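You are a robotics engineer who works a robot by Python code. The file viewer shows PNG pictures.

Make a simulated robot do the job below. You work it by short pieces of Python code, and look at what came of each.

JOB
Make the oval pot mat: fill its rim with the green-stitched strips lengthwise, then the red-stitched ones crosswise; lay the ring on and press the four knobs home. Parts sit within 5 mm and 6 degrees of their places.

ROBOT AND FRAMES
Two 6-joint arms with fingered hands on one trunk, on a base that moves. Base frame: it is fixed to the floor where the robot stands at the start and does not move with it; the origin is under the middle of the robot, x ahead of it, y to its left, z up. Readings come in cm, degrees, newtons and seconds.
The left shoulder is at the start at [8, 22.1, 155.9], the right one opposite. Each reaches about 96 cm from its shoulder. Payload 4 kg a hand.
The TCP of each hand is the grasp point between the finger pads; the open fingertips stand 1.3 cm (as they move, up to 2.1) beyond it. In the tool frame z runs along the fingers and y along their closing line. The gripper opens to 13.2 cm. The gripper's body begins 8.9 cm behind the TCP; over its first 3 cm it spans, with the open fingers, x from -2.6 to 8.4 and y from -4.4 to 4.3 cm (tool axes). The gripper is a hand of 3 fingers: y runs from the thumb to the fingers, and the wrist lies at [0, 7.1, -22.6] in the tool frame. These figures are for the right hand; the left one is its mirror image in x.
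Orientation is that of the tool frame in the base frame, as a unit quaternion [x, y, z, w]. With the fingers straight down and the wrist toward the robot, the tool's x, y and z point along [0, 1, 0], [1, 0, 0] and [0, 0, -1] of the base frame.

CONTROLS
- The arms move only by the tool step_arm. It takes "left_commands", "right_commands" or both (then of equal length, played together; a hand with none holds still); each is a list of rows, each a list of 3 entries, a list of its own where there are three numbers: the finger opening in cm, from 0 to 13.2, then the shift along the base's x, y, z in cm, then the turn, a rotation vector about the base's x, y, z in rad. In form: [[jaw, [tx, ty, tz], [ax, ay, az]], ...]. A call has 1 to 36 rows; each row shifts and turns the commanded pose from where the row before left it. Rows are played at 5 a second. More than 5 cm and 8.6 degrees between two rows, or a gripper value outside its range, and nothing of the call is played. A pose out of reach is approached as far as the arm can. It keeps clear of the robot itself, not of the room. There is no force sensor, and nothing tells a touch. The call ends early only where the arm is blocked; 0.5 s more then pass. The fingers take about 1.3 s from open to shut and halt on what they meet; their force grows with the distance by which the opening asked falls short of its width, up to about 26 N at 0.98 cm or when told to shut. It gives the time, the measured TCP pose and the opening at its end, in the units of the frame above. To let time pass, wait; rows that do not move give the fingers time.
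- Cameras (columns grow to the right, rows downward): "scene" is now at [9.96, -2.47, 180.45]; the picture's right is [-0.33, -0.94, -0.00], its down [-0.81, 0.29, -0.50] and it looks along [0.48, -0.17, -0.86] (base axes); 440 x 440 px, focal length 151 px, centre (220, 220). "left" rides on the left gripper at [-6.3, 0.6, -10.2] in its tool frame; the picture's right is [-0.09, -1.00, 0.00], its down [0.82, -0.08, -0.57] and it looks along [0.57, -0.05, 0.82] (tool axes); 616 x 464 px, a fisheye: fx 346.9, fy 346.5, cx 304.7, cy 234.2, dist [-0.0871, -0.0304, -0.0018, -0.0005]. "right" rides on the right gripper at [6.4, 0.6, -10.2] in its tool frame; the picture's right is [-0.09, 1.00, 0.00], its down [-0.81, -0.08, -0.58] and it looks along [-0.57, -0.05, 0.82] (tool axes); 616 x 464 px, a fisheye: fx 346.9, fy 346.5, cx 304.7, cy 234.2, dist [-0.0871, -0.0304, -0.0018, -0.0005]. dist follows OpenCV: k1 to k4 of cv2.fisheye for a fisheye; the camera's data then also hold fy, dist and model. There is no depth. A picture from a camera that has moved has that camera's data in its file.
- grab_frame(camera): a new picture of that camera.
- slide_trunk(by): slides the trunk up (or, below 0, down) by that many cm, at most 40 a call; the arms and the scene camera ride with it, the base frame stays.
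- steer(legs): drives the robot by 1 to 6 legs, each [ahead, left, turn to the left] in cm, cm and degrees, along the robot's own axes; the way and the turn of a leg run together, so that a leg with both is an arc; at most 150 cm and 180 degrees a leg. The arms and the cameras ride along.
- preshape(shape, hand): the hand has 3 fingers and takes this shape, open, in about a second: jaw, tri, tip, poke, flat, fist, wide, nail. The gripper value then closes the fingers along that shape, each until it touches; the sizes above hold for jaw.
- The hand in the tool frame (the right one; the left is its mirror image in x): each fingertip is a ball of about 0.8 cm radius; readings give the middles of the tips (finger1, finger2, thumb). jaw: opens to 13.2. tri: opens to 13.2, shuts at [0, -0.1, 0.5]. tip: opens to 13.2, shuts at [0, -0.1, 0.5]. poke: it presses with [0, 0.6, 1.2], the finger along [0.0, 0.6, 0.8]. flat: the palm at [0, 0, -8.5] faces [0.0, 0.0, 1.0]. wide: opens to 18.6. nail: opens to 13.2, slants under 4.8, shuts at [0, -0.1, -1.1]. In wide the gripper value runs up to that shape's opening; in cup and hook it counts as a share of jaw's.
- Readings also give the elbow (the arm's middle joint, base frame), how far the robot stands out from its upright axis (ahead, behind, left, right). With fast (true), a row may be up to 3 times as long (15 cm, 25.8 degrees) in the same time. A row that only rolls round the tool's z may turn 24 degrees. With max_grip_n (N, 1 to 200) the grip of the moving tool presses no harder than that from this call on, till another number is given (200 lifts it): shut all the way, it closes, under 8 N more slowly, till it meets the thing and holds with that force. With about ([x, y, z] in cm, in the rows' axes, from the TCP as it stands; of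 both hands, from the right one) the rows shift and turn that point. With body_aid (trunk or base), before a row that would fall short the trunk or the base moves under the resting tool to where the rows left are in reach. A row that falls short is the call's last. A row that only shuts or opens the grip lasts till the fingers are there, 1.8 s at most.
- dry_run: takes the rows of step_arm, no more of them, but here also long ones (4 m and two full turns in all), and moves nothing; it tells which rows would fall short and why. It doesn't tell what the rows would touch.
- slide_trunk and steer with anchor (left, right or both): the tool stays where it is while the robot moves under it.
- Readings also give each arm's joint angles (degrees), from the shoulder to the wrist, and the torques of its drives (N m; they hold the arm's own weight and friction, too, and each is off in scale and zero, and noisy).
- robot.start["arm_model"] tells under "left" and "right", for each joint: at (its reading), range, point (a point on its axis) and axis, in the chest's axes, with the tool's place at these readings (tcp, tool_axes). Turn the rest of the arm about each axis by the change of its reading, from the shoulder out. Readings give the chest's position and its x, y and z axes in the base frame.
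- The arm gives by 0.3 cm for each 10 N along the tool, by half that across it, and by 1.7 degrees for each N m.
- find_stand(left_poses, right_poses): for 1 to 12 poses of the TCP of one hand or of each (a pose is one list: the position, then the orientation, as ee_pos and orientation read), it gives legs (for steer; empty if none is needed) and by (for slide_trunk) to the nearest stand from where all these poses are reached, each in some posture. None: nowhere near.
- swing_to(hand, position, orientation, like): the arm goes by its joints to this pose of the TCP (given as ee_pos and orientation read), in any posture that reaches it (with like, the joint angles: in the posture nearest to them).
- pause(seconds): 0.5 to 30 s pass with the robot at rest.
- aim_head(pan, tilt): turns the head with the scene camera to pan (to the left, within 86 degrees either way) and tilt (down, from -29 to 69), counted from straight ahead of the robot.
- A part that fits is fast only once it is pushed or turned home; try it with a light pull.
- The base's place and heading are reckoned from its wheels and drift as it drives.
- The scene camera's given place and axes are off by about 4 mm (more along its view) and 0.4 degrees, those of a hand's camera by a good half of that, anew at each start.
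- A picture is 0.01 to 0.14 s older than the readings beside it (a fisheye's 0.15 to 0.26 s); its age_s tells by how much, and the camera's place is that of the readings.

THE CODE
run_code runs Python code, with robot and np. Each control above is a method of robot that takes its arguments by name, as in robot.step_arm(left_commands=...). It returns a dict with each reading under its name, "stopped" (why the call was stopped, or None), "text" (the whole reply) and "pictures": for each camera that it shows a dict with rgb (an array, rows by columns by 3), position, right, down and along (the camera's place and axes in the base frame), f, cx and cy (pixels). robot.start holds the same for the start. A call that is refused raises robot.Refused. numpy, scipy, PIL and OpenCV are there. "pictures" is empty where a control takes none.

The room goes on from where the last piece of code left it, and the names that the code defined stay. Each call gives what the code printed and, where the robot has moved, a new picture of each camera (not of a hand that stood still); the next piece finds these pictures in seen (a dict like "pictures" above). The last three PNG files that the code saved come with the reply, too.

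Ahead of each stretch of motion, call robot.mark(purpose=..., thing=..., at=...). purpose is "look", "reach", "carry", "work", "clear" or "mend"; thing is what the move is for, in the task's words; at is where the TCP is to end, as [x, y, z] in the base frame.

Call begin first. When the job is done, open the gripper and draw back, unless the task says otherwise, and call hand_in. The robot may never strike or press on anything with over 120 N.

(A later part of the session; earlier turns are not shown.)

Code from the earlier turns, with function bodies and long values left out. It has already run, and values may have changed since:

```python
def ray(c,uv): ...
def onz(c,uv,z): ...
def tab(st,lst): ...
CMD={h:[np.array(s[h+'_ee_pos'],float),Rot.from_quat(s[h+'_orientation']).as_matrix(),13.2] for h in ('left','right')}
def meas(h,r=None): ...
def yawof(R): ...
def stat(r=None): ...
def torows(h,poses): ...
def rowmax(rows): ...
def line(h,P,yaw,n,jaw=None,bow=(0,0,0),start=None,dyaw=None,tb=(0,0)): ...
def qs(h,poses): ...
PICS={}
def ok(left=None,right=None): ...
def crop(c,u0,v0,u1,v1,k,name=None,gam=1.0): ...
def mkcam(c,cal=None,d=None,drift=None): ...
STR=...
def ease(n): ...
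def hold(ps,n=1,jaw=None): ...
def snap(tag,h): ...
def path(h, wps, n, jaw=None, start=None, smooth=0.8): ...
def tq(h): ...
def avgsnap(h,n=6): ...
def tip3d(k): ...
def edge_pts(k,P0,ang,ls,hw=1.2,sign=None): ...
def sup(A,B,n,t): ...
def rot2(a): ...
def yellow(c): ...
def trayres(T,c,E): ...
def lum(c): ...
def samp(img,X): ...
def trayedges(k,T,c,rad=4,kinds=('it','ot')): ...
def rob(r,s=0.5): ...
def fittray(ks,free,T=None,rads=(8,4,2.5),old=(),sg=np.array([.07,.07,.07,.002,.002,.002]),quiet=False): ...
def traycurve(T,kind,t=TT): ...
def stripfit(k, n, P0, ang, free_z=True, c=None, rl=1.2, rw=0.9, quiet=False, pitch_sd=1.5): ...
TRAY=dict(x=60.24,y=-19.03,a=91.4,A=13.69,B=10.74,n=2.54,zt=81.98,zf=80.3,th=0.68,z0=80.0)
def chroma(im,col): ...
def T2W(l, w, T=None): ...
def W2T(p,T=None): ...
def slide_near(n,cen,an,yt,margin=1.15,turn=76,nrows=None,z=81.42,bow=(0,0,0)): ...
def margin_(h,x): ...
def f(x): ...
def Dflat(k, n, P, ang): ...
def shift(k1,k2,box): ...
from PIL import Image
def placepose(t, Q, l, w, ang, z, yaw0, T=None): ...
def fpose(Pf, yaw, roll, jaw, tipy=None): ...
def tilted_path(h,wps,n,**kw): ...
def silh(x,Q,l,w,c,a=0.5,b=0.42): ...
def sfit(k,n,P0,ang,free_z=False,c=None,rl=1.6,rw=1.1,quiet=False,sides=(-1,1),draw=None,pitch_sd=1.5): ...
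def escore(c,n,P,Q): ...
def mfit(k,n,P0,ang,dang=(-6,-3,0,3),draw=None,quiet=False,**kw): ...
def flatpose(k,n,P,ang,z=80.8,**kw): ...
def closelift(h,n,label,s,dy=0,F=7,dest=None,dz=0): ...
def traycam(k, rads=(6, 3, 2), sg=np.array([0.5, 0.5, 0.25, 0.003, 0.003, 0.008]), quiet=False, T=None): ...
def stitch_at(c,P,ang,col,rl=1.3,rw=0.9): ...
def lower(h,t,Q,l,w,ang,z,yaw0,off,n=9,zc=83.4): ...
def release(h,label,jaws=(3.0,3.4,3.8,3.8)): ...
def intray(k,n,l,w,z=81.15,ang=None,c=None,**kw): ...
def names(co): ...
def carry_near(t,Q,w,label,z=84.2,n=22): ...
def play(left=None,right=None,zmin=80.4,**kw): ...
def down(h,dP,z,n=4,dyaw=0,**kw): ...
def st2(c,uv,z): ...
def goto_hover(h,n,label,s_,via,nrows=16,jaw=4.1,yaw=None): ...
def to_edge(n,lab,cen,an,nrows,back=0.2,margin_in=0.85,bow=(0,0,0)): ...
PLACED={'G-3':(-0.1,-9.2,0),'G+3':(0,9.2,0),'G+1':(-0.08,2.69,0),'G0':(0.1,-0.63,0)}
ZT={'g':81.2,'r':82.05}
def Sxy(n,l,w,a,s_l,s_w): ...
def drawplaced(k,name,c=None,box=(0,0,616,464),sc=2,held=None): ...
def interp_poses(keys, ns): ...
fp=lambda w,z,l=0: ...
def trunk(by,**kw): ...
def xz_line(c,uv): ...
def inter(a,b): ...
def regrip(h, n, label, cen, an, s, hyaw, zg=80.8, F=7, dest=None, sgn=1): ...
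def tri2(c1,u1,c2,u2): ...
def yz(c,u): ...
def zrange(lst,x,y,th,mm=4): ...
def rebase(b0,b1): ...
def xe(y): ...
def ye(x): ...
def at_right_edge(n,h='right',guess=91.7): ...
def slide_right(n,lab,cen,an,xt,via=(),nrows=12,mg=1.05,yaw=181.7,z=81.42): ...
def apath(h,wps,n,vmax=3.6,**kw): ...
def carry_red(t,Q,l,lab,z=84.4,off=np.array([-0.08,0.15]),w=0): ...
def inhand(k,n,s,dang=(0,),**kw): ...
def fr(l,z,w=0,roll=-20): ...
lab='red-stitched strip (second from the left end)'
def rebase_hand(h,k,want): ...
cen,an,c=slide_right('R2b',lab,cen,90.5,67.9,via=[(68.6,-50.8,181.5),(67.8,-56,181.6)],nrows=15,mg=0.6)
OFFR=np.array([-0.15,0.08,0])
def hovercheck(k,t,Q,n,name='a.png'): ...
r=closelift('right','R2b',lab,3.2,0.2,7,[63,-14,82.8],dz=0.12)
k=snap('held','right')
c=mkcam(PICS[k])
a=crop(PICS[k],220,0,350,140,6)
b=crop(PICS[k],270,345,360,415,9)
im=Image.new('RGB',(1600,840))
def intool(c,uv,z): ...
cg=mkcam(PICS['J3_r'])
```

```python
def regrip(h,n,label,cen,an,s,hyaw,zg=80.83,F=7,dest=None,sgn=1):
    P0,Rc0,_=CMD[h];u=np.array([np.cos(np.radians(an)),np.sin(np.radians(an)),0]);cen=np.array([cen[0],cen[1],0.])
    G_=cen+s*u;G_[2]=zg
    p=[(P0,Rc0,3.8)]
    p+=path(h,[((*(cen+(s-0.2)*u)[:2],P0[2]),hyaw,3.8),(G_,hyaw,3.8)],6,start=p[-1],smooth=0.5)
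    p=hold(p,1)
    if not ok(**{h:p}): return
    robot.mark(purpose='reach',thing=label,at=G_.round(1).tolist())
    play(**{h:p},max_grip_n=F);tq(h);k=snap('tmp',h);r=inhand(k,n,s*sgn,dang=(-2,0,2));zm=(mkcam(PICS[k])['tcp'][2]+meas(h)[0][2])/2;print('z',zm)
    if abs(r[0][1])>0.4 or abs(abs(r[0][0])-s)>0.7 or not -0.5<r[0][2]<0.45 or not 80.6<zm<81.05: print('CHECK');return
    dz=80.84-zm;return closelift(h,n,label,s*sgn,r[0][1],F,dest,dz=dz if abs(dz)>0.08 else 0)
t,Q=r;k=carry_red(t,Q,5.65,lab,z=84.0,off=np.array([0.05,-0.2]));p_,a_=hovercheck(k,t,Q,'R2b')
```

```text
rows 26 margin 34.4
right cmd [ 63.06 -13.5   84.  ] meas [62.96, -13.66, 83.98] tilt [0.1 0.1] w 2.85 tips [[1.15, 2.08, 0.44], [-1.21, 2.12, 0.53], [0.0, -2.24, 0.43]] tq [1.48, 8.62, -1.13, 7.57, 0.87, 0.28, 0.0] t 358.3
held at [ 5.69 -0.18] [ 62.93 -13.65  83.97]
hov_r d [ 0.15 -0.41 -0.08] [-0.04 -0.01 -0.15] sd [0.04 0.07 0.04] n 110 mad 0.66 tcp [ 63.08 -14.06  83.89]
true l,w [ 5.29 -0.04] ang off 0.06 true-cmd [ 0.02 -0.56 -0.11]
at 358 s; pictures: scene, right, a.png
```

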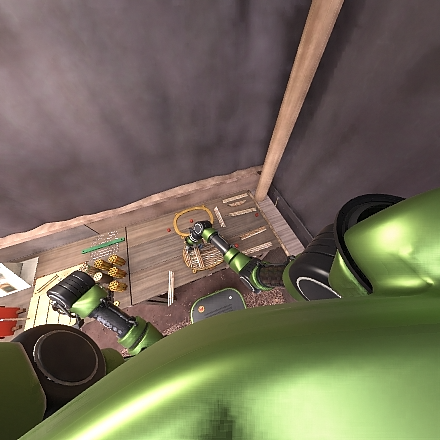

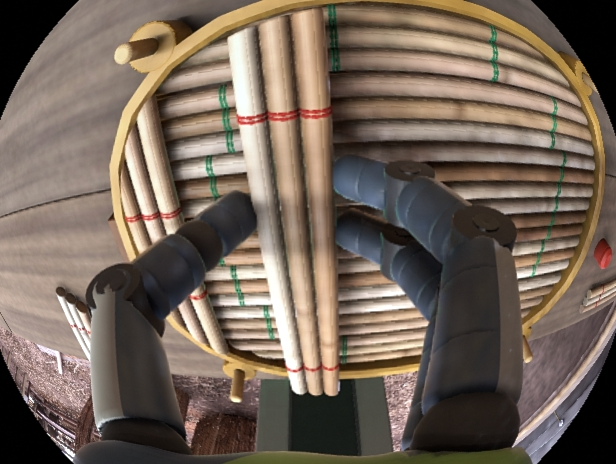

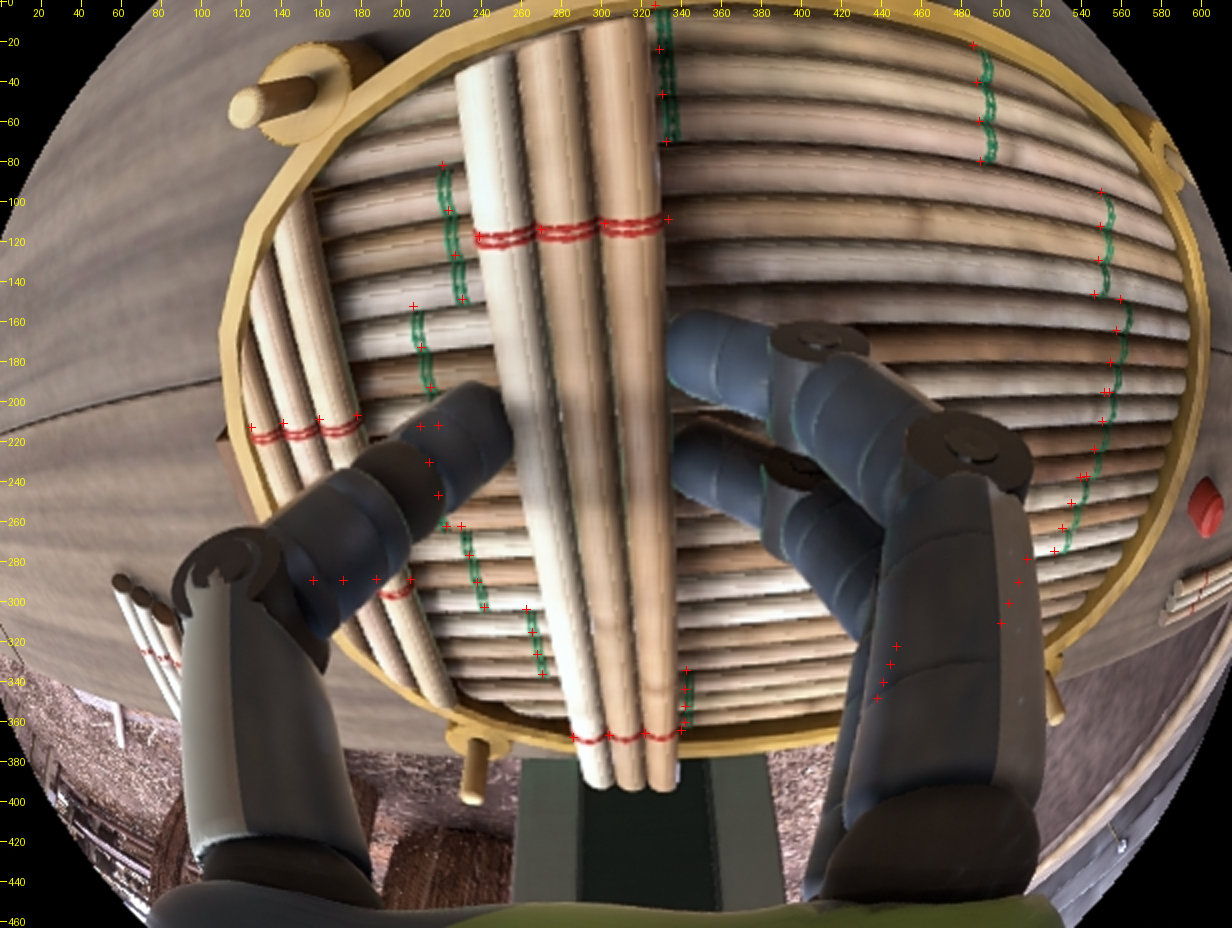

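```python
def drop_red(n,lab,dP,z,l,h='right'):
    down(h,dP,z,n=3);release(h,lab);k=snap('put',h);PICS[k]['rgb']=avgsnap(h,4);c=traycam(k)
    r_=sfit(k,n,np.r_[T2W(l,0),82.15],1.5,c=c,rl=0.7,rw=0.35,sides=(),free_z=False,quiet=True);p_=W2T(r_[0]);a_=(np.degrees(np.arctan2(r_[1][1,0],r_[1][0,0]))-TRAY['a']+90+90)%180-90
    print(n,'l,w',p_.round(2),'ang off %.2f'%a_,'stitches',r_[3]);PLACED[n]=(p_[0],p_[1],a_);drawplaced(k,'a.png',c=c)
ZT['r']=82.15
drop_red('R2b',lab,(0.03,0.25),82.92,5.65)
```

```text
right cmd [ 63.09 -13.25  82.92] meas [63.01, -13.32, 82.83] tilt [0.1 0.1] w 2.89 tips [[1.15, 2.08, 0.44], [-1.21, 2.12, 0.53], [0.06, -2.02, 0.26]] tq [1.35, 8.53, -1.1, 7.3, 0.83, 0.34, -0.01] t 359.3
put_r d [ 0.02 -0.5  -0.13] [-0.03 -0.03 -0.03] sd [0.04 0.08 0.04] n 104 mad 0.57 tcp [ 63.04 -13.82  82.7 ]
R2b l,w [ 5.56 -0.05] ang off 0.34 stitches 2
at 361 s; pictures: scene, right, a.png
```

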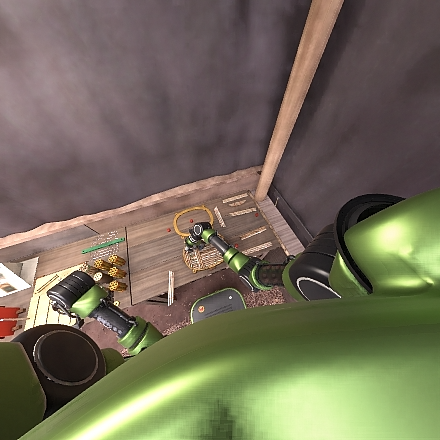

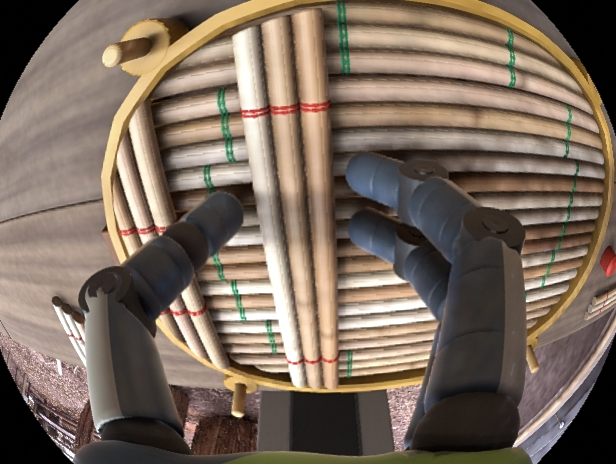

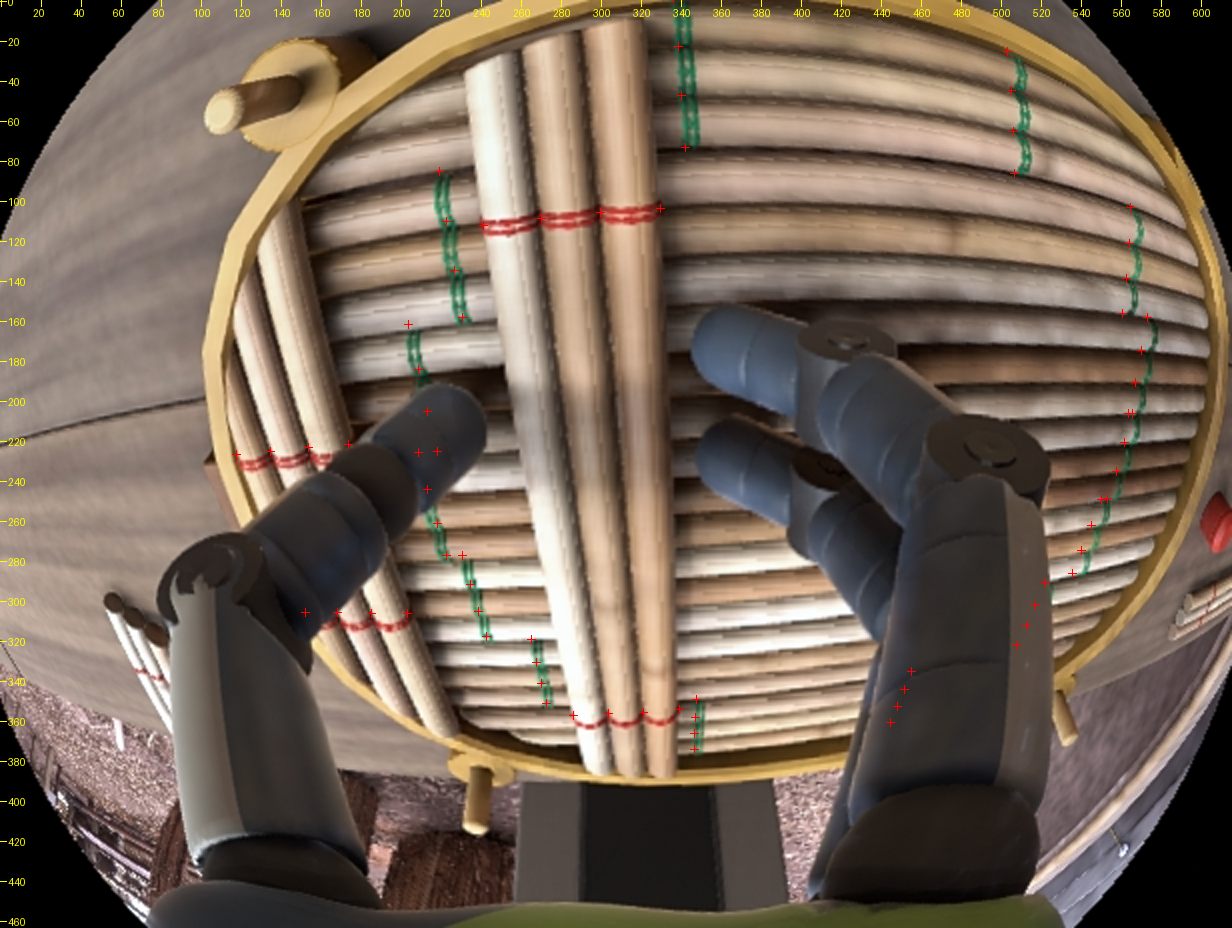

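```python
print('knob',onz(mkcam(PICS['held_r']),np.array([184.,333]),81.65).round(2),onz(mkcam(PICS['W2_r']),np.array([232.3,83.5]),81.65).round(2)+[-0.17,-0.4,0])
lab='red-stitched strip (next to the middle, left side)';s_=[79.65,-54.35,86.0];P0=CMD['right'][0];H=np.array([s_[0],s_[1],85.0])
p=hold(apath('right',[(P0+[0,-0.3,3.0],268,3.8),((70,-33,87.3),228,3.8),((78.5,-50,86.8),184,3.8),(H,176.3,3.8)],20),1)
print(len(p),min(margin_('right',x) for x in qs('right',p)))
if ok(right=p):
    robot.mark(purpose='reach',thing=lab,at=[79.7,-54.4,81.4]);play(right=p);tq('right');k=snap('M1','right');PICS[k]['rgb']=avgsnap('right',3);cen,an=flatpose(k,'R1a',s_[:2],86,dang=(0,));print(cen,an)
    flatpose(k,'R4b',STR['R4b'][:2],89.4,dang=(0,),sides=(-1,))
```

```text
knob [ 73.78 -62.67  81.65] [ 73.66 -62.94  81.65]
21 16.6
right cmd [ 79.65 -54.35  85.  ] meas [79.46, -54.36, 85.07] tilt [ 0.2 -0. ] w 3.75 tips [[1.17, 2.74, 0.5], [-1.14, 2.73, 0.48], [-0.01, -2.71, 0.39]] tq [0.91, 12.89, -1.17, 7.53, 0.22, 0.57, 0.06] t 366.0
score 0.40 M1_r R1a top centre [ 79.72 -54.01  80.8 ] ang 85.91 pitch -0.02 roll -0.00 stitches 2 edges 61 med -0.46 mad 0.79
[ 79.83715946 -54.07070551  80.80144957] 85.90721147884832
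score 0.27 M1_r R4b top centre [ 88.44 -53.15  80.8 ] ang 90.27 pitch 0.00 roll -0.00 stitches 1 edges 11 med -0.52 mad 0.52
at 366 s; pictures: scene, right
```

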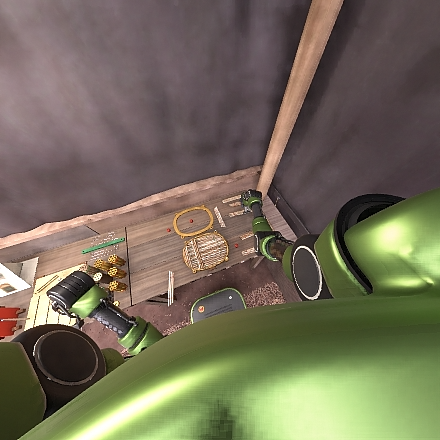

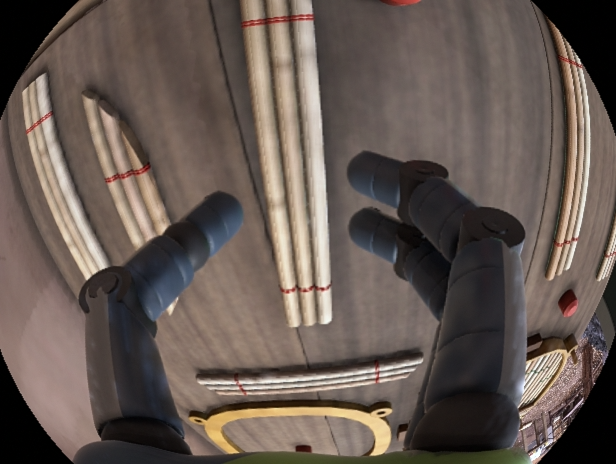

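```python
cen,an,c=slide_right('R1a',lab,cen,an,67.9,via=[(79.6,-49.4,179),(68.2,-49.5,181.5),(67.8,-56,181.6)],nrows=22,mg=0.6)
```

```text
joint margin 16.4
right cmd [ 67.9  -66.56  81.42] meas [67.67, -66.3, 81.46] tilt [-0.1 -0.1] w 2.34 tips [[1.24, 1.98, 0.55], [-1.2, 2.1, 0.54], [0.0, -2.11, 0.39]] tq [1.84, 10.87, -1.04, 5.65, 0.19, 0.48, -0.08] t 372.4
score 0.35 edge_r R1a top centre [ 67.74 -66.31  80.8 ] ang 92.64 pitch 0.00 roll -0.00 stitches 1 edges 50 med -0.48 mad 0.79
tcp [ 67.77 -66.32  81.48] edge pts [[58.9, -67.33], [59.9, -67.3], [60.9, -67.28], [74.89, -66.86], [75.89, -66.83], [76.89, -66.81]] edge -67.07 (map -67.17) margin 0.77
at 372 s; pictures: scene, right, a.png
```

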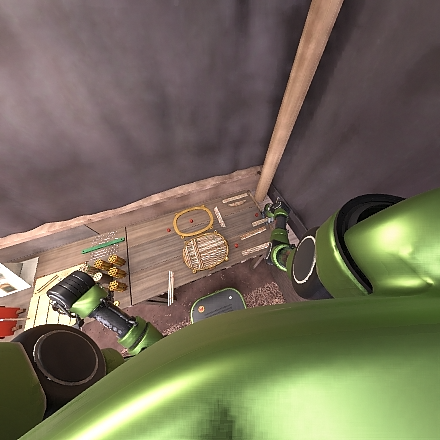

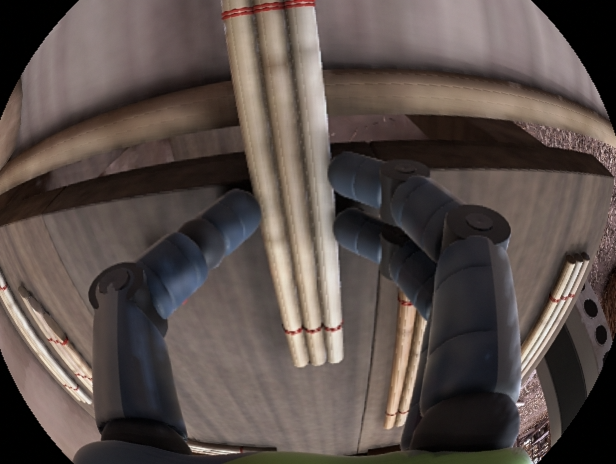

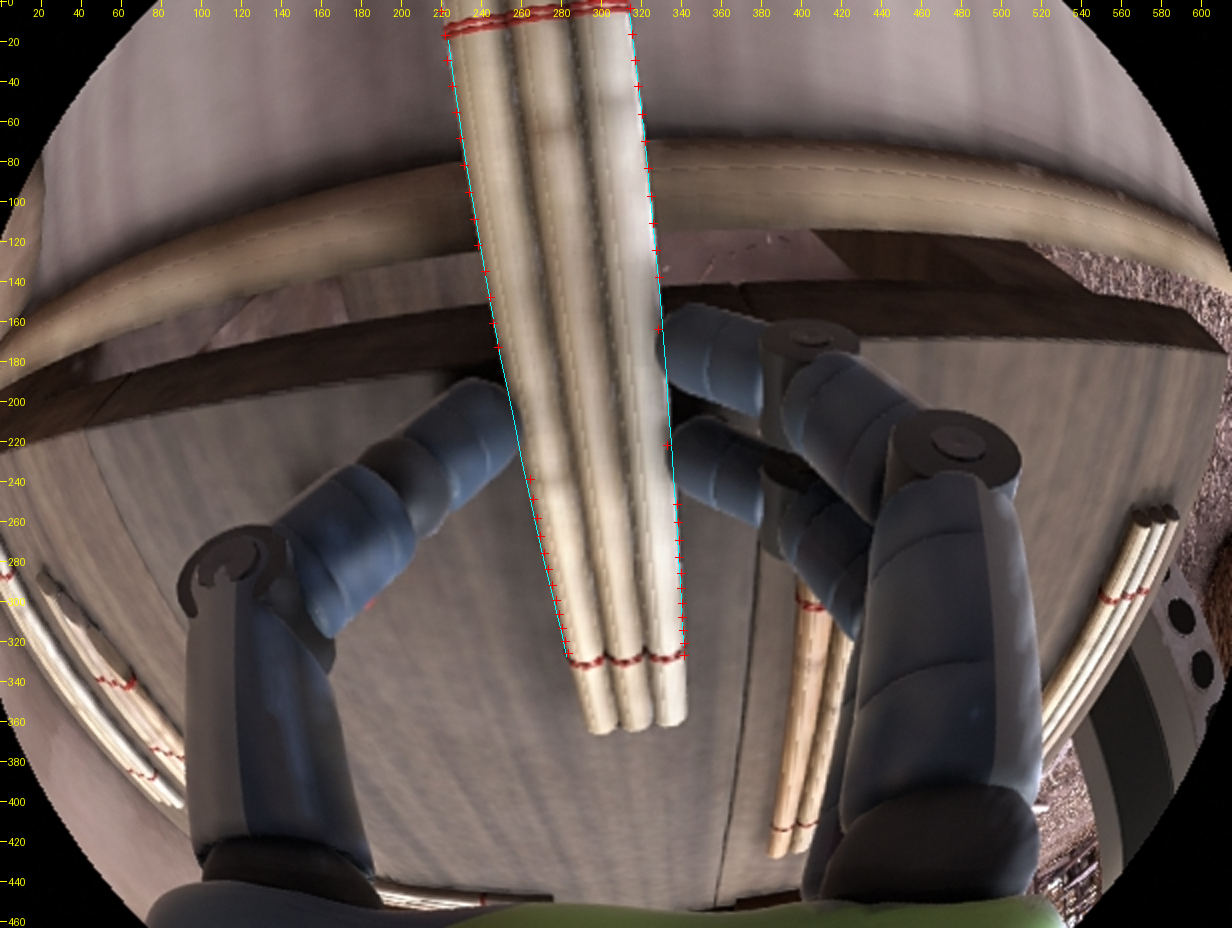

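```python
u_=np.array([np.cos(np.radians(an)),np.sin(np.radians(an)),0]);cen2=onz(c,np.array([268.5,7.0]),80.9)+u_*STR['R1a'][3]/2;mg=cen2[1]-(-67.07);print(cen2,mg)
OFFR=np.array([-0.15,0.2,0])
if mg<0.6:
    play(right=hold(line('right',CMD['right'][0]+[0,0.85-mg,0],181.7,2,jaw=0),1));cen2[1]+=0.85-mg;tq('right')
r=regrip('right','R1a',lab,cen2-OFFR,an+180,2.95,an+90,dest=[57,-17,83.6])
t,Q=r
P,yaw=placepose(t,Q,2.4,0,TRAY['a']-90,84.4,91.5);print(P,yaw);P0=CMD['right'][0]
def turnpath(h,wps,n,**kw):
    return apath(h,wps,n,**kw)
p=hold(apath('right',[(P0+[0,0.6,2.4],184,0),((69,-52,86.3),255,0),((69,-36,86.3),330,0),((66,-23,86.3),405,0),(P+[1.5,-0.5,2],yaw+360-4,0),(P,yaw+360,0)],40),1)
print(len(p),[(round(yawof(x[1])),margin_('right',q),round(q[7])) for x,q in list(zip(p,qs('right',p)))[::3]])
```

```text
[ 67.67962274 -66.43586624  80.9       ] 0.6341337627525405
right cmd [ 67.97 -69.58  80.83] meas [67.72, -69.5, 80.81] tilt [ 0.4 -0.1] w 3.78 tips [[1.28, 2.73, 0.5], [-1.18, 2.73, 0.52], [0.06, -2.88, 0.38]] tq [1.48, 13.04, -1.06, 6.71, 0.7, 0.48, -0.02] t 375.0
tmp_r R1a in hand: top centre (tool) [-2.91  0.07  0.04] yaw off -0.46 pitch -0.09 roll 0.58 stitches 2
z 80.80768565192888
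right cmd [ 67.89 -69.59  80.83] meas [67.71, -69.5, 80.8] tilt [ 0.4 -0.1] w 2.84 tips [[1.17, 2.08, 0.49], [-1.12, 2.22, 0.52], [-0.01, -2.12, 0.29]] tq [1.23, 12.79, -1.08, 6.87, 0.6, 0.42, 0.02] t 376.4
tmp1_r R1a in hand: top centre (tool) [-2.93  0.24 -0.27] yaw off 1.06 pitch 0.31 roll 1.79 stitches 2
right cmd [ 67.89 -69.59  81.83] meas [67.85, -69.46, 81.84] tilt [ 0.4 -0.1] w 2.77 tips [[1.17, 2.08, 0.49], [-1.12, 2.22, 0.52], [-0.02, -2.05, 0.34]] tq [1.26, 12.48, -1.19, 7.28, 0.5, 0.33, 0.07] t 377.4
tmp2_r R1a in hand: top centre (tool) [-2.96  0.2  -0.15] yaw off 1.27 pitch -0.05 roll 0.21 stitches 2
[ 57.09748233 -17.36749667  84.4       ] 90.23385401949304
52 [(-177, 49.9, 68), (-176, 53.2, 67), (-167, 55.9, 66), (-152, 46.8, 65), (-134, 36.8, 65), (-114, 26.5, 64), (-93, 16.6, 65), (-69, 7.9, 65), (-45, 1.2, 66), (-21, -3.4, 66), (3, -6.0, 66), (26, -5.7, 66), (47, -3.3, 65), (63, -1.7, 63), (76, 0.8, 62), (86, 3.5, 61), (89, 5.6, 61), (90, 6.7, 61)]
at 377 s; pictures: scene, right
```

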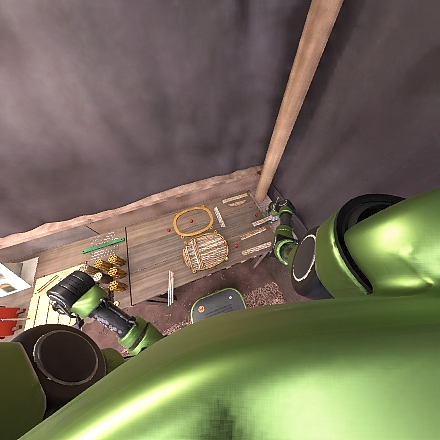

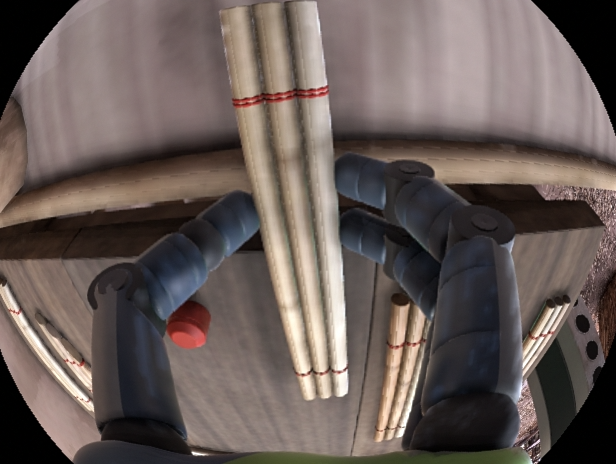

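```python
P[:2]-=[0.05,-0.3]
def rev_wps(P0,P,yaw): return [(P0+[0,0.6,2.4],184,0),((72.5,-53,86.6),250,0),((74.5,-40,86.6),320,0),((73,-27,86.6),375,0),((68.5,-17.5,86.6),425,0),(P+[1.8,0,2],yaw+360-3,0),(P,yaw+360,0)]
p=hold(apath('right',rev_wps(P0,P,yaw),44),1)
print(len(p),[(round(yawof(x[1])),margin_('right',q),round(q[7])) for x,q in list(zip(p,qs('right',p)))[::3]])
def okall(h,p):
    # dry run of a long path with every second row
    q=p[1::2]+[p[-1]];t_=robot.dry_run(**{h+'_commands':torows(h,q[:36])})['text']
    if not t_.startswith('every row is in reach'): print(t_);return False
    return True
print(okall('right',p))
```

```text
56 [(-177, 49.8, 68), (-176, 53.1, 67), (-168, 56.5, 66), (-153, 48.3, 66), (-136, 39.5, 66), (-117, 30.3, 66), (-95, 21.0, 67), (-71, 13.2, 68), (-47, 8.1, 70), (-25, 4.7, 70), (-4, 2.8, 70), (16, 2.8, 71), (36, 1.8, 70), (55, 3.1, 69), (69, 3.6, 67), (78, 2.9, 64), (86, 3.4, 61), (89, 5.1, 61), (90, 6.6, 61)]
True
at 377 s; pictures: scene
```

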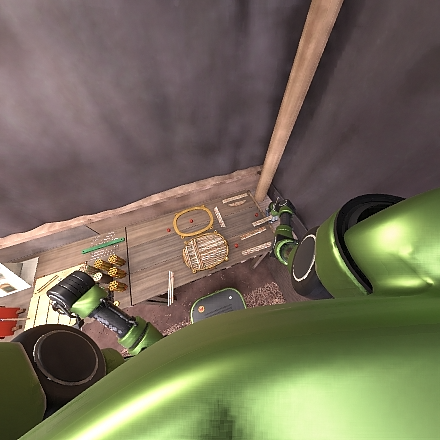

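```python
robot.mark(purpose='carry',thing=lab,at=[57,-17,83.6]);trunk(4)
P0=CMD['right'][0]
def rev_wps(P,yaw): return [((70,-54,86.7),240,0),((71.5,-41,86.7),312,0),((70,-28,86.7),372,0),((66,-19,86.7),422,0),(P+[1.8,0,2],yaw+360-3,0),(P,yaw+360,0)]
p=hold(path('right',rev_wps(P,yaw),35),1)
print(len(p),rowmax(torows('right',p)),[(round(yawof(x[1])),margin_('right',q),round(q[7])) for x,q in list(zip(p,qs('right',p)))[::2]])
if ok(right=p) and min(margin_('right',q) for q in qs('right',p))>4:
    play(right=p,fast=True);tq('right');k=snap('hov','right');PICS[k]['rgb']=avgsnap('right',4);r2=inhand(k,'R1a',3.0,sides=());p_,a_=hovercheck(k,t,Q,'R1a')
```

```text
left cmd [ 44.39  26.6  111.8 ] meas [ 43.99  26.54 111.57]
right cmd [ 67.89 -69.59  85.83] meas [ 67.74 -69.63  85.63]
chest [16.61, -14.74, 155.14] None
36 (np.float64(2.41), np.float64(11.9)) [(-174, 49.1, 68), (-165, 51.2, 68), (-153, 52.5, 67), (-138, 45.0, 67), (-122, 37.1, 67), (-101, 28.0, 68), (-79, 19.9, 69), (-55, 14.1, 70), (-32, 10.0, 70), (-11, 7.7, 71), (11, 7.3, 71), (31, 6.4, 70), (50, 7.2, 69), (65, 8.4, 68), (76, 8.7, 66), (85, 9.9, 64), (89, 11.7, 64), (90, 13.3, 64)]
right cmd [ 57.05 -17.07  84.4 ] meas [56.88, -17.0, 84.34] tilt [-0.3 -0.2] w 2.76 tips [[1.17, 2.08, 0.49], [-1.12, 2.22, 0.52], [-0.02, -2.05, 0.34]] tq [1.19, 8.82, -1.1, 6.57, -0.29, -0.21, 0.03] t 386.2
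hov_r R1a in hand: top centre (tool) [-2.83  0.29 -0.48] yaw off 0.73 pitch -2.34 roll 1.38 stitches 2
hov_r d [-0.   -0.59 -0.14] [-0.04 -0.13  0.19] sd [0.03 0.06 0.03] n 180 mad 0.71 tcp [ 56.97 -17.68  84.24]
true l,w [ 2.12 -0.13] ang off 0.49 true-cmd [-0.07 -0.61 -0.16]
at 386 s; pictures: scene, right, left, a.png
```

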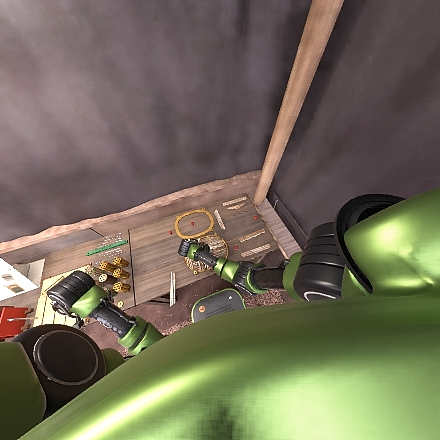

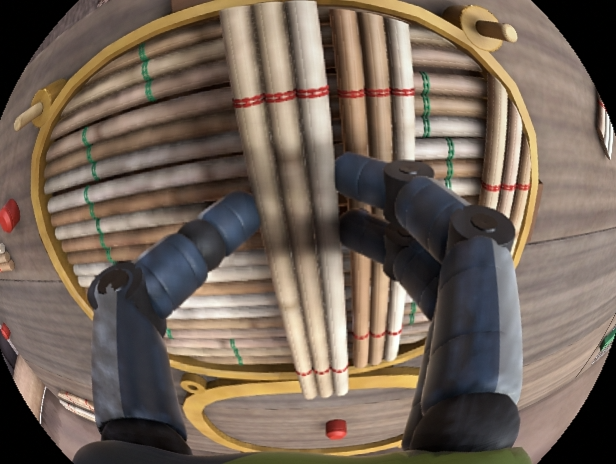

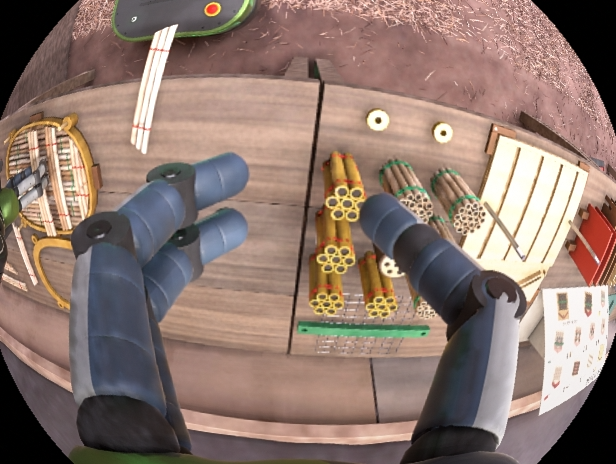

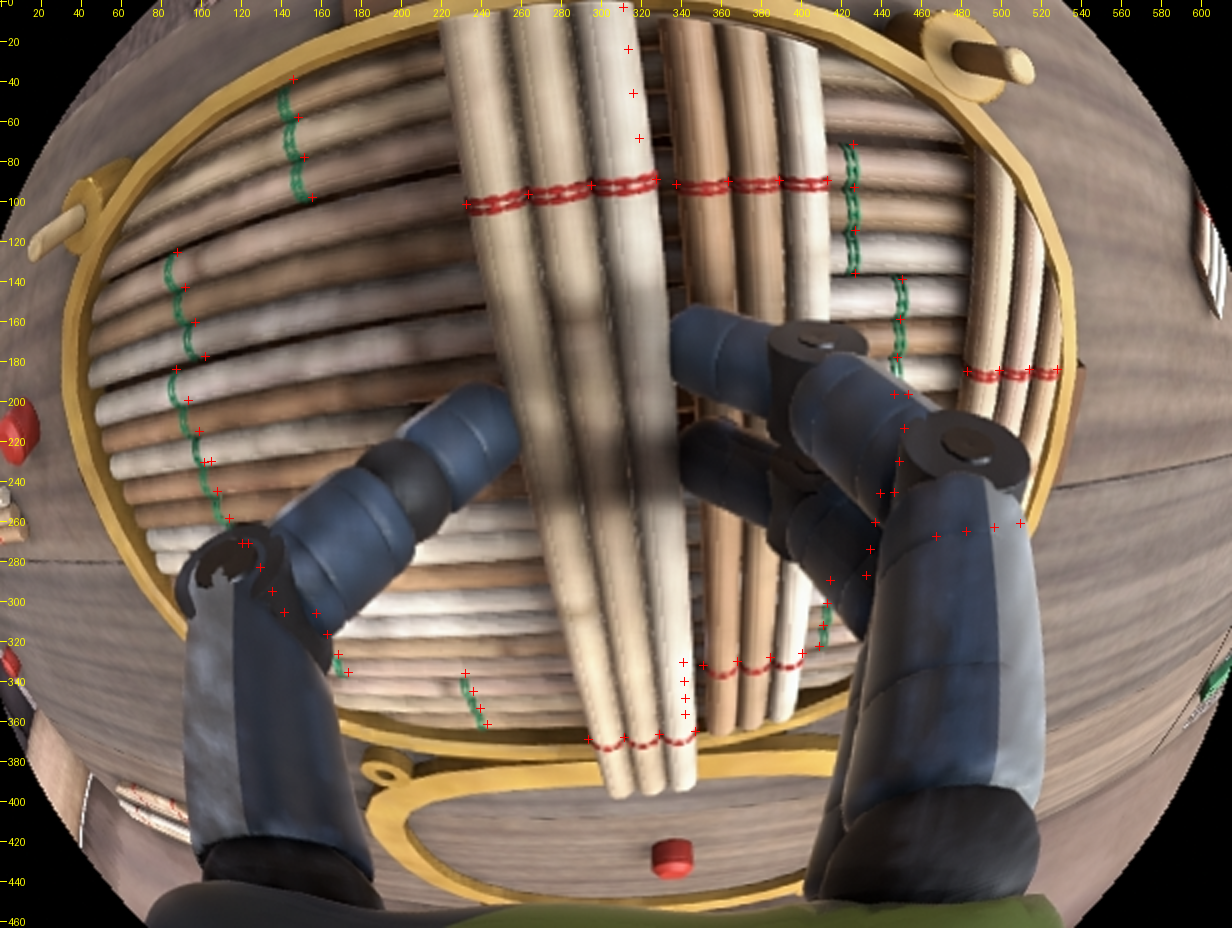

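```python
drop_red('R1a',lab,(0.12,0.25),83.85,2.37)
```

```text
right cmd [ 57.17 -16.82  83.85] meas [56.95, -16.82, 83.89] tilt [-0.3 -0.2] w 2.76 tips [[1.17, 2.08, 0.49], [-1.12, 2.22, 0.52], [-0.02, -2.05, 0.34]] tq [1.17, 9.46, -1.18, 6.09, -0.25, -0.08, 0.06] t 387.2
put_r d [ 0.01 -0.72 -0.17] [-0.04 -0.07  0.21] sd [0.03 0.06 0.03] n 186 mad 0.69 tcp [ 57.06 -17.52  83.73]
R1a l,w [ 2.26 -0.15] ang off 0.13 stitches 2
at 389 s; pictures: scene, right, a.png
```

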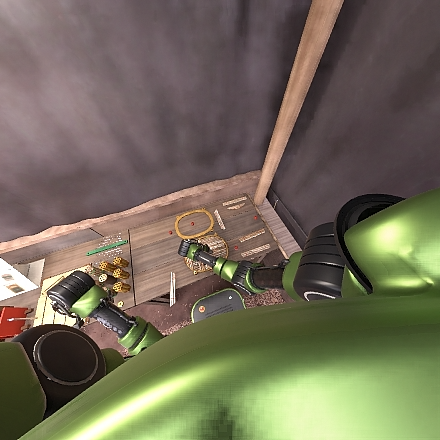

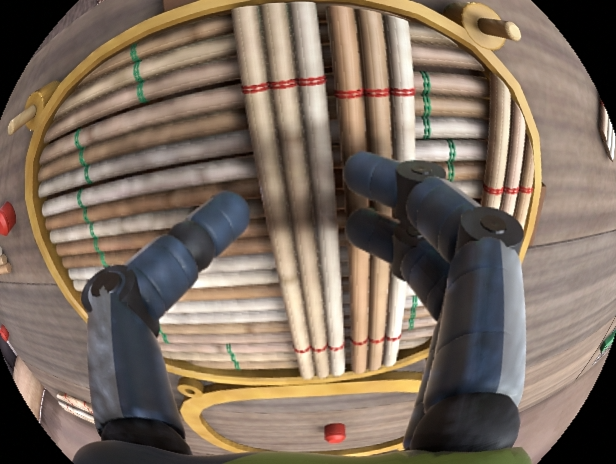

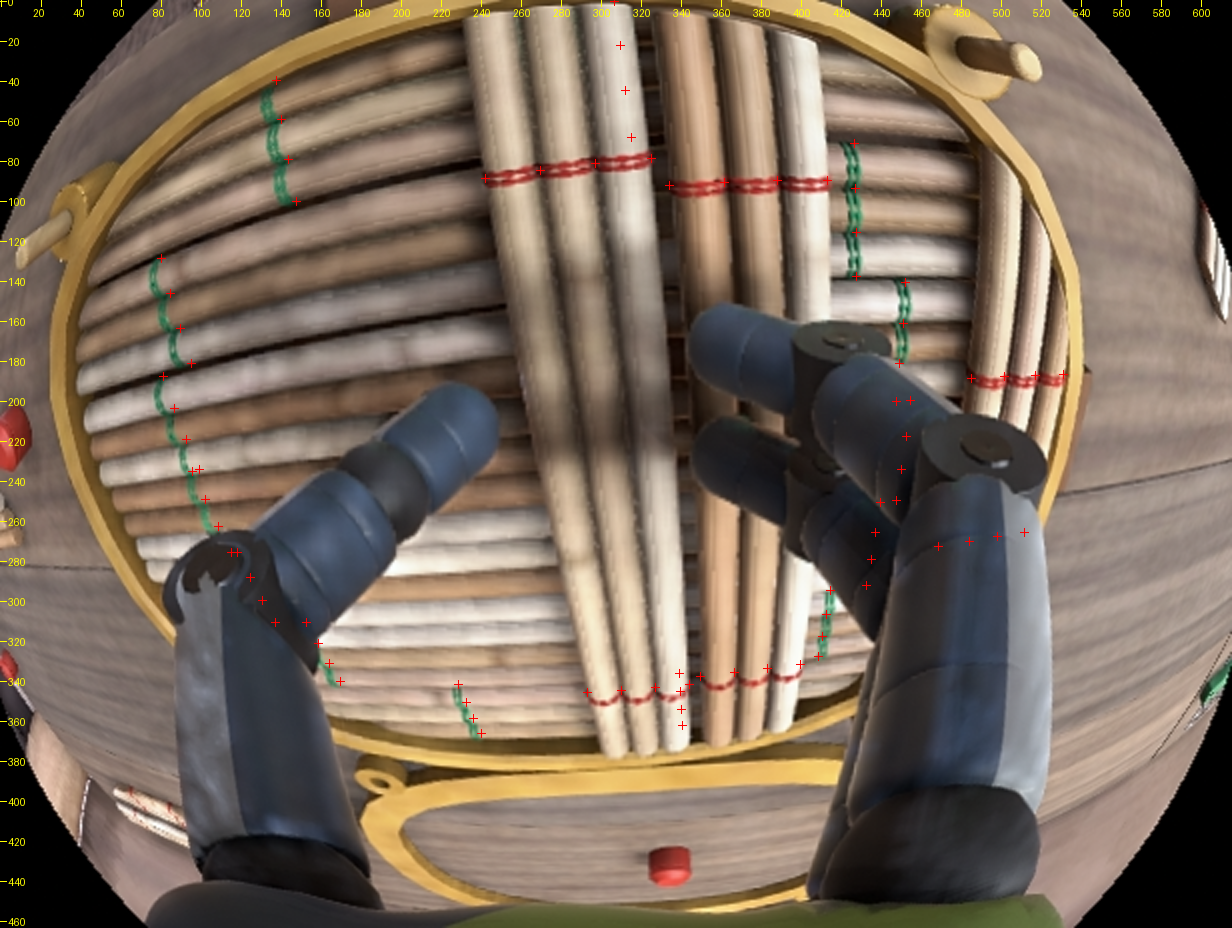

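```python
crop(PICS['put_r'],200,0,440,110,6,'a.png');crop(PICS['put_r'],270,320,420,400,9,'b.png')
for z in (133,135,137):
    tab((16.6,-14.75,z,-0.6),[('right',(92.3,-54.0,81.4),180.5),('right',(92.3,-54.0,84.5),180.5),('right',(88.3,-53.5,81.4),179.5),('right',(88,-49,81.4),182),('right',(63.4,-29,82.8),271.5),('right',(63.4,-29,86.5),271.5),('right',(63.4,-22.3,86.5),271.5),('right',(76,-36.3,87),271.5),('right',(81.7,-36.3,81.4),271.5),('right',(78,-47,81.4),235),('right',(43.1,6.5,80.8),258),('right',(43.1,6.5,85),258),('right',(57.4,-28.3,86),271.5),('right',(57.4,-28.3,83.6),271.5),('right',(50.2,-51.5,85),180),('right',(50.5,-69.8,80.8),181)])
```

```text
(16.6, -14.75, 133, -0.6)
   right (92.3, -54.0, 81.4) 180.5 [ 15  47  39  14 -48 158] L70.1 m14
   right (92.3, -54.0, 84.5) 180.5 [ 15  45  47  13 -54 160] L68.8 m12
   right (88.3, -53.5, 81.4) 179.5 [ 16  36  58  12 -56 161] L66.4 m11
   right (88, -49, 81.4) 182 [ 12  34  63  11 -58 163] L65.2 m9
   right (63.4, -29, 82.8) 271.5 [  -1    4  108   42 -107  104] L48.4 m8
   right (63.4, -29, 86.5) 271.5 [  -1    6  112   44 -112  109] L46.4 m3
   right (63.4, -22.3, 86.5) 271.5 [ -11    7  111   41 -106  115] L47.0 m9
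   right (76, -36.3, 87) 271.5 [   7   25   86   43 -112   98] L57.7 m3
   right (81.7, -36.3, 81.4) 271.5 [   6   34   63   40 -100   88] L65.2 m15
   right (78, -47, 81.4) 235 [ 17  23  79  38 -89 111] L60.1 m26
   right (43.1, 6.5, 80.8) 258 [-65   4 104  10 -70 166] L50.1 m6
   right (43.1, 6.5, 85) 258 [-65   6 109   9 -76 167] L47.8 m5
   right (57.4, -28.3, 86) 271.5 [  -3   -3  122   44 -111  110] L41.7 m4
   right (57.4, -28.3, 83.6) 271.5 [  -3   -4  119   43 -108  107] L43.1 m7
   right (50.2, -51.5, 85) 180 [ 37 -19 134  23 -83 146] L35.2 m13
   right (50.5, -69.8, 80.8) 181 [ 59   2 107  34 -87 125] L48.6 m28
(16.6, -14.75, 135, -0.6)
   right (92.3, -54.0, 81.4) 180.5 [ 15  48  33  15 -43 156] L70.9 m16
   right (92.3, -54.0, 84.5) 180.5 [ 15  46  42  14 -50 159] L69.6 m13
   right (88.3, -53.5, 81.4) 179.5 [ 16  37  54  13 -53 160] L67.3 m12
   right (88, -49, 81.4) 182 [ 12  34  59  11 -54 162] L66.2 m10
   right (63.4, -29, 82.8) 271.5 [  -1    3  105   42 -105  102] L49.6 m10
   right (63.4, -29, 86.5) 271.5 [  -1    5  110   43 -109  106] L47.4 m6
   right (63.4, -22.3, 86.5) 271.5 [ -11    6  109   41 -103  113] L48.0 m12
   right (76, -36.3, 87) 271.5 [   7   24   84   42 -109   95] L58.6 m6
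   right (81.7, -36.3, 81.4) 271.5 [  6  34  59  40 -97  86] L66.1 m18
   right (78, -47, 81.4) 235 [ 17  23  76  38 -87 109] L61.1 m28
   right (43.1, 6.5, 80.8) 258 [-65   4 101  10 -66 165] L51.4 m7
   right (43.1, 6.5, 85) 258 [-65   5 107  10 -73 166] L48.9 m6
   right (57.4, -28.3, 86) 271.5 [  -3   -4  119   43 -109  107] L42.9 m6
   right (57.4, -28.3, 83.6) 271.5 [  -3   -5  116   42 -106  105] L44.4 m9
   right (50.2, -51.5, 85) 180 [ 37 -20 131  23 -79 145] L36.7 m16
   right (50.5, -69.8, 80.8) 181 [ 59   1 105  34 -85 123] L49.9 m30
(16.6, -14.75, 137, -0.6)
   right (92.3, -54.0, 81.4) 180.5 [ 15  52  22  18 -37 153] L71.8 m19
   right (92.3, -54.0, 84.5) 180.5 [ 15  47  37  15 -46 157] L70.4 m15
   right (88.3, -53.5, 81.4) 179.5 [ 16  37  50  13 -49 159] L68.3 m13
   right (88, -49, 81.4) 182 [ 12  34  55  12 -51 161] L67.1 m11
   right (63.4, -29, 82.8) 271.5 [  -1    3  103   41 -102  100] L50.8 m13
   right (63.4, -29, 86.5) 271.5 [  -1    4  108   42 -107  104] L48.6 m8
   right (63.4, -22.3, 86.5) 271.5 [ -11    5  106   40 -101  111] L49.1 m14
   right (76, -36.3, 87) 271.5 [   7   24   81   42 -107   93] L59.4 m8
   right (81.7, -36.3, 81.4) 271.5 [  6  34  55  40 -95  83] L67.1 m20
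   right (78, -47, 81.4) 235 [ 17  23  73  38 -84 107] L62.1 m31
   right (43.1, 6.5, 80.8) 258 [-65   3  98  10 -63 165] L52.6 m7
   right (43.1, 6.5, 85) 258 [-65   4 104  10 -70 166] L50.0 m6
   right (57.4, -28.3, 86) 271.5 [  -3   -5  117   42 -106  105] L44.1 m9
   right (57.4, -28.3, 83.6) 271.5 [  -3   -6  114   41 -103  102] L45.7 m12
   right (50.2, -51.5, 85) 180 [ 37 -20 128  24 -76 143] L38.2 m19
   right (50.5, -69.8, 80.8) 181 [ 59   1 102  34 -82 121] L51.2 m33
at 389 s; pictures: a.png, b.png
```

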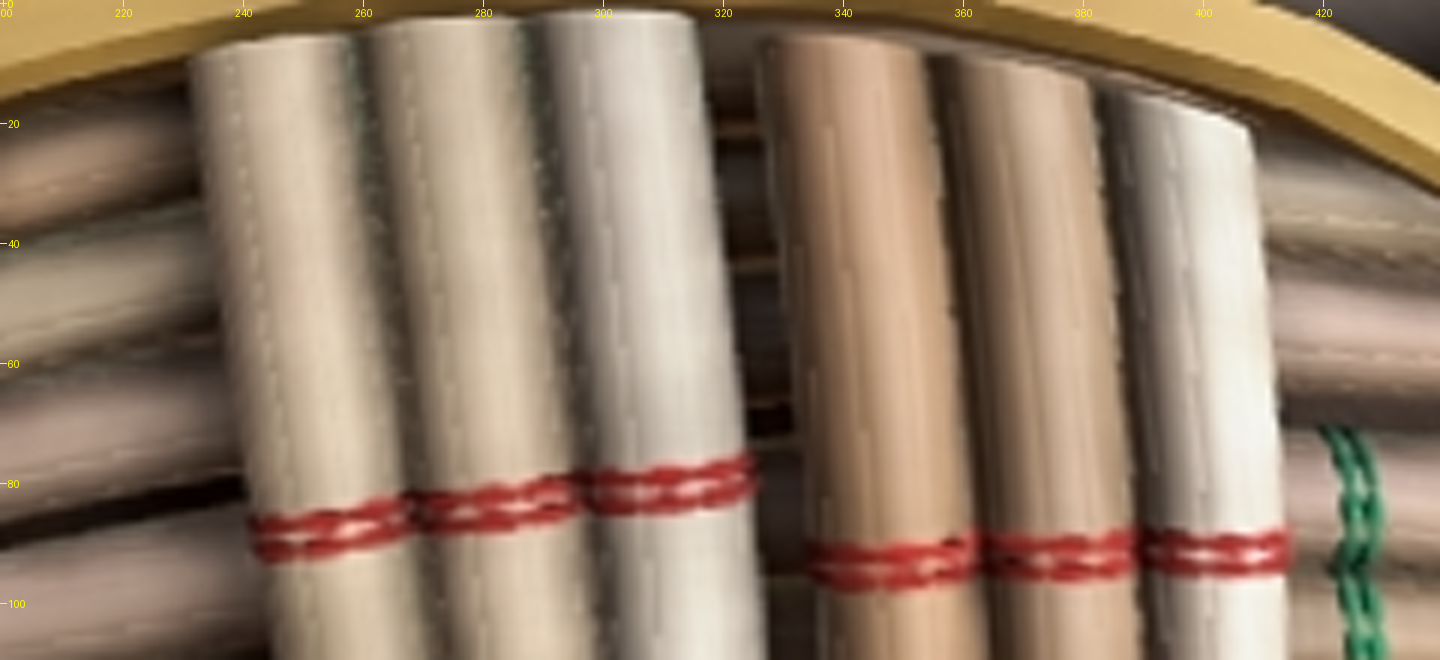

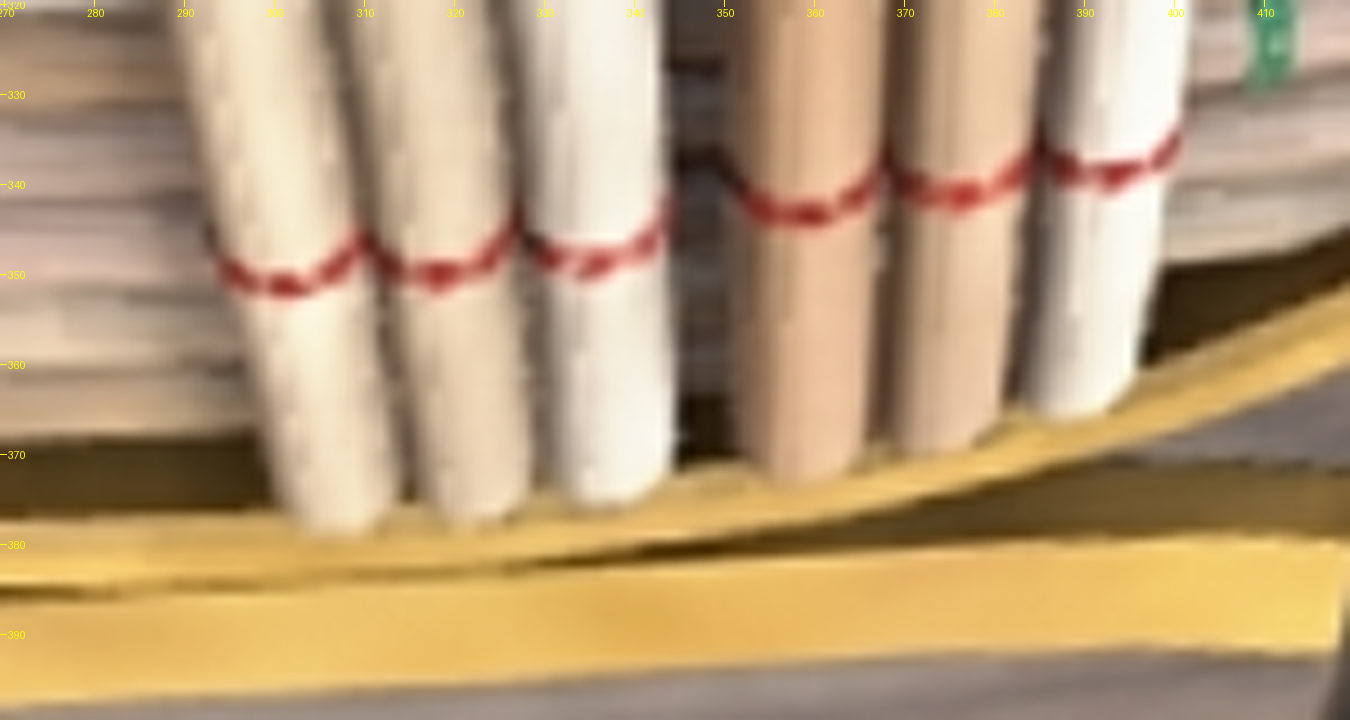

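```python
lab='red-stitched strip (third from the middle, left side)';P0=CMD['right'][0]
p=path('right',[(P0+[1.5,0,2.6],86,3.8),((66,-19,86.9),60,3.8),((70,-28,86.9),10,3.8),((72,-35,86.9),315,3.8),((75.5,-36.4,86.9),271.5,3.8)],27)
print(rowmax(torows('right',p)),min(margin_('right',q) for q in qs('right',p)),max(q[7] for q in qs('right',p)))
if ok(right=p):
    robot.mark(purpose='reach',thing=lab,at=[81.7,-36.3,81.4]);play(right=p,fast=True);trunk(-20,anchor='right');stat()
    s_=STR['R3b'];print(s_)
```

```text
(np.float64(1.9), np.float64(10.34)) 5.4 70.6443440633926
left cmd [44.39 26.6  91.8 ] meas [44.11 26.68 91.75]
right cmd [ 75.5 -36.4  86.9] meas [ 75.34 -36.45  86.9 ]
chest [16.62, -14.73, 134.96] None
left [44.11 26.68 91.75] yaw -87.9 tilt [-0.3 -0.3] w 4.06 q [32.6, -16.4, 0.0, 141.2, -34.1, -100.3, -134.2]
right [ 75.34 -36.45  86.9 ] yaw -88.3 tilt [0.1 0. ] w 3.76 q [7.2, 22.7, 0.0, 86.8, 42.6, -110.4, 95.9]
t 398.1 chest [16.62, -14.73, 134.96] base [16.42, -14.95, -0.5] stopped None
[np.float64(81.70455128841132), np.float64(-36.47580628895821), np.float64(1.8331906296426723), np.float64(11.450614637716201), 'r']
at 398 s; pictures: scene, right, left
```

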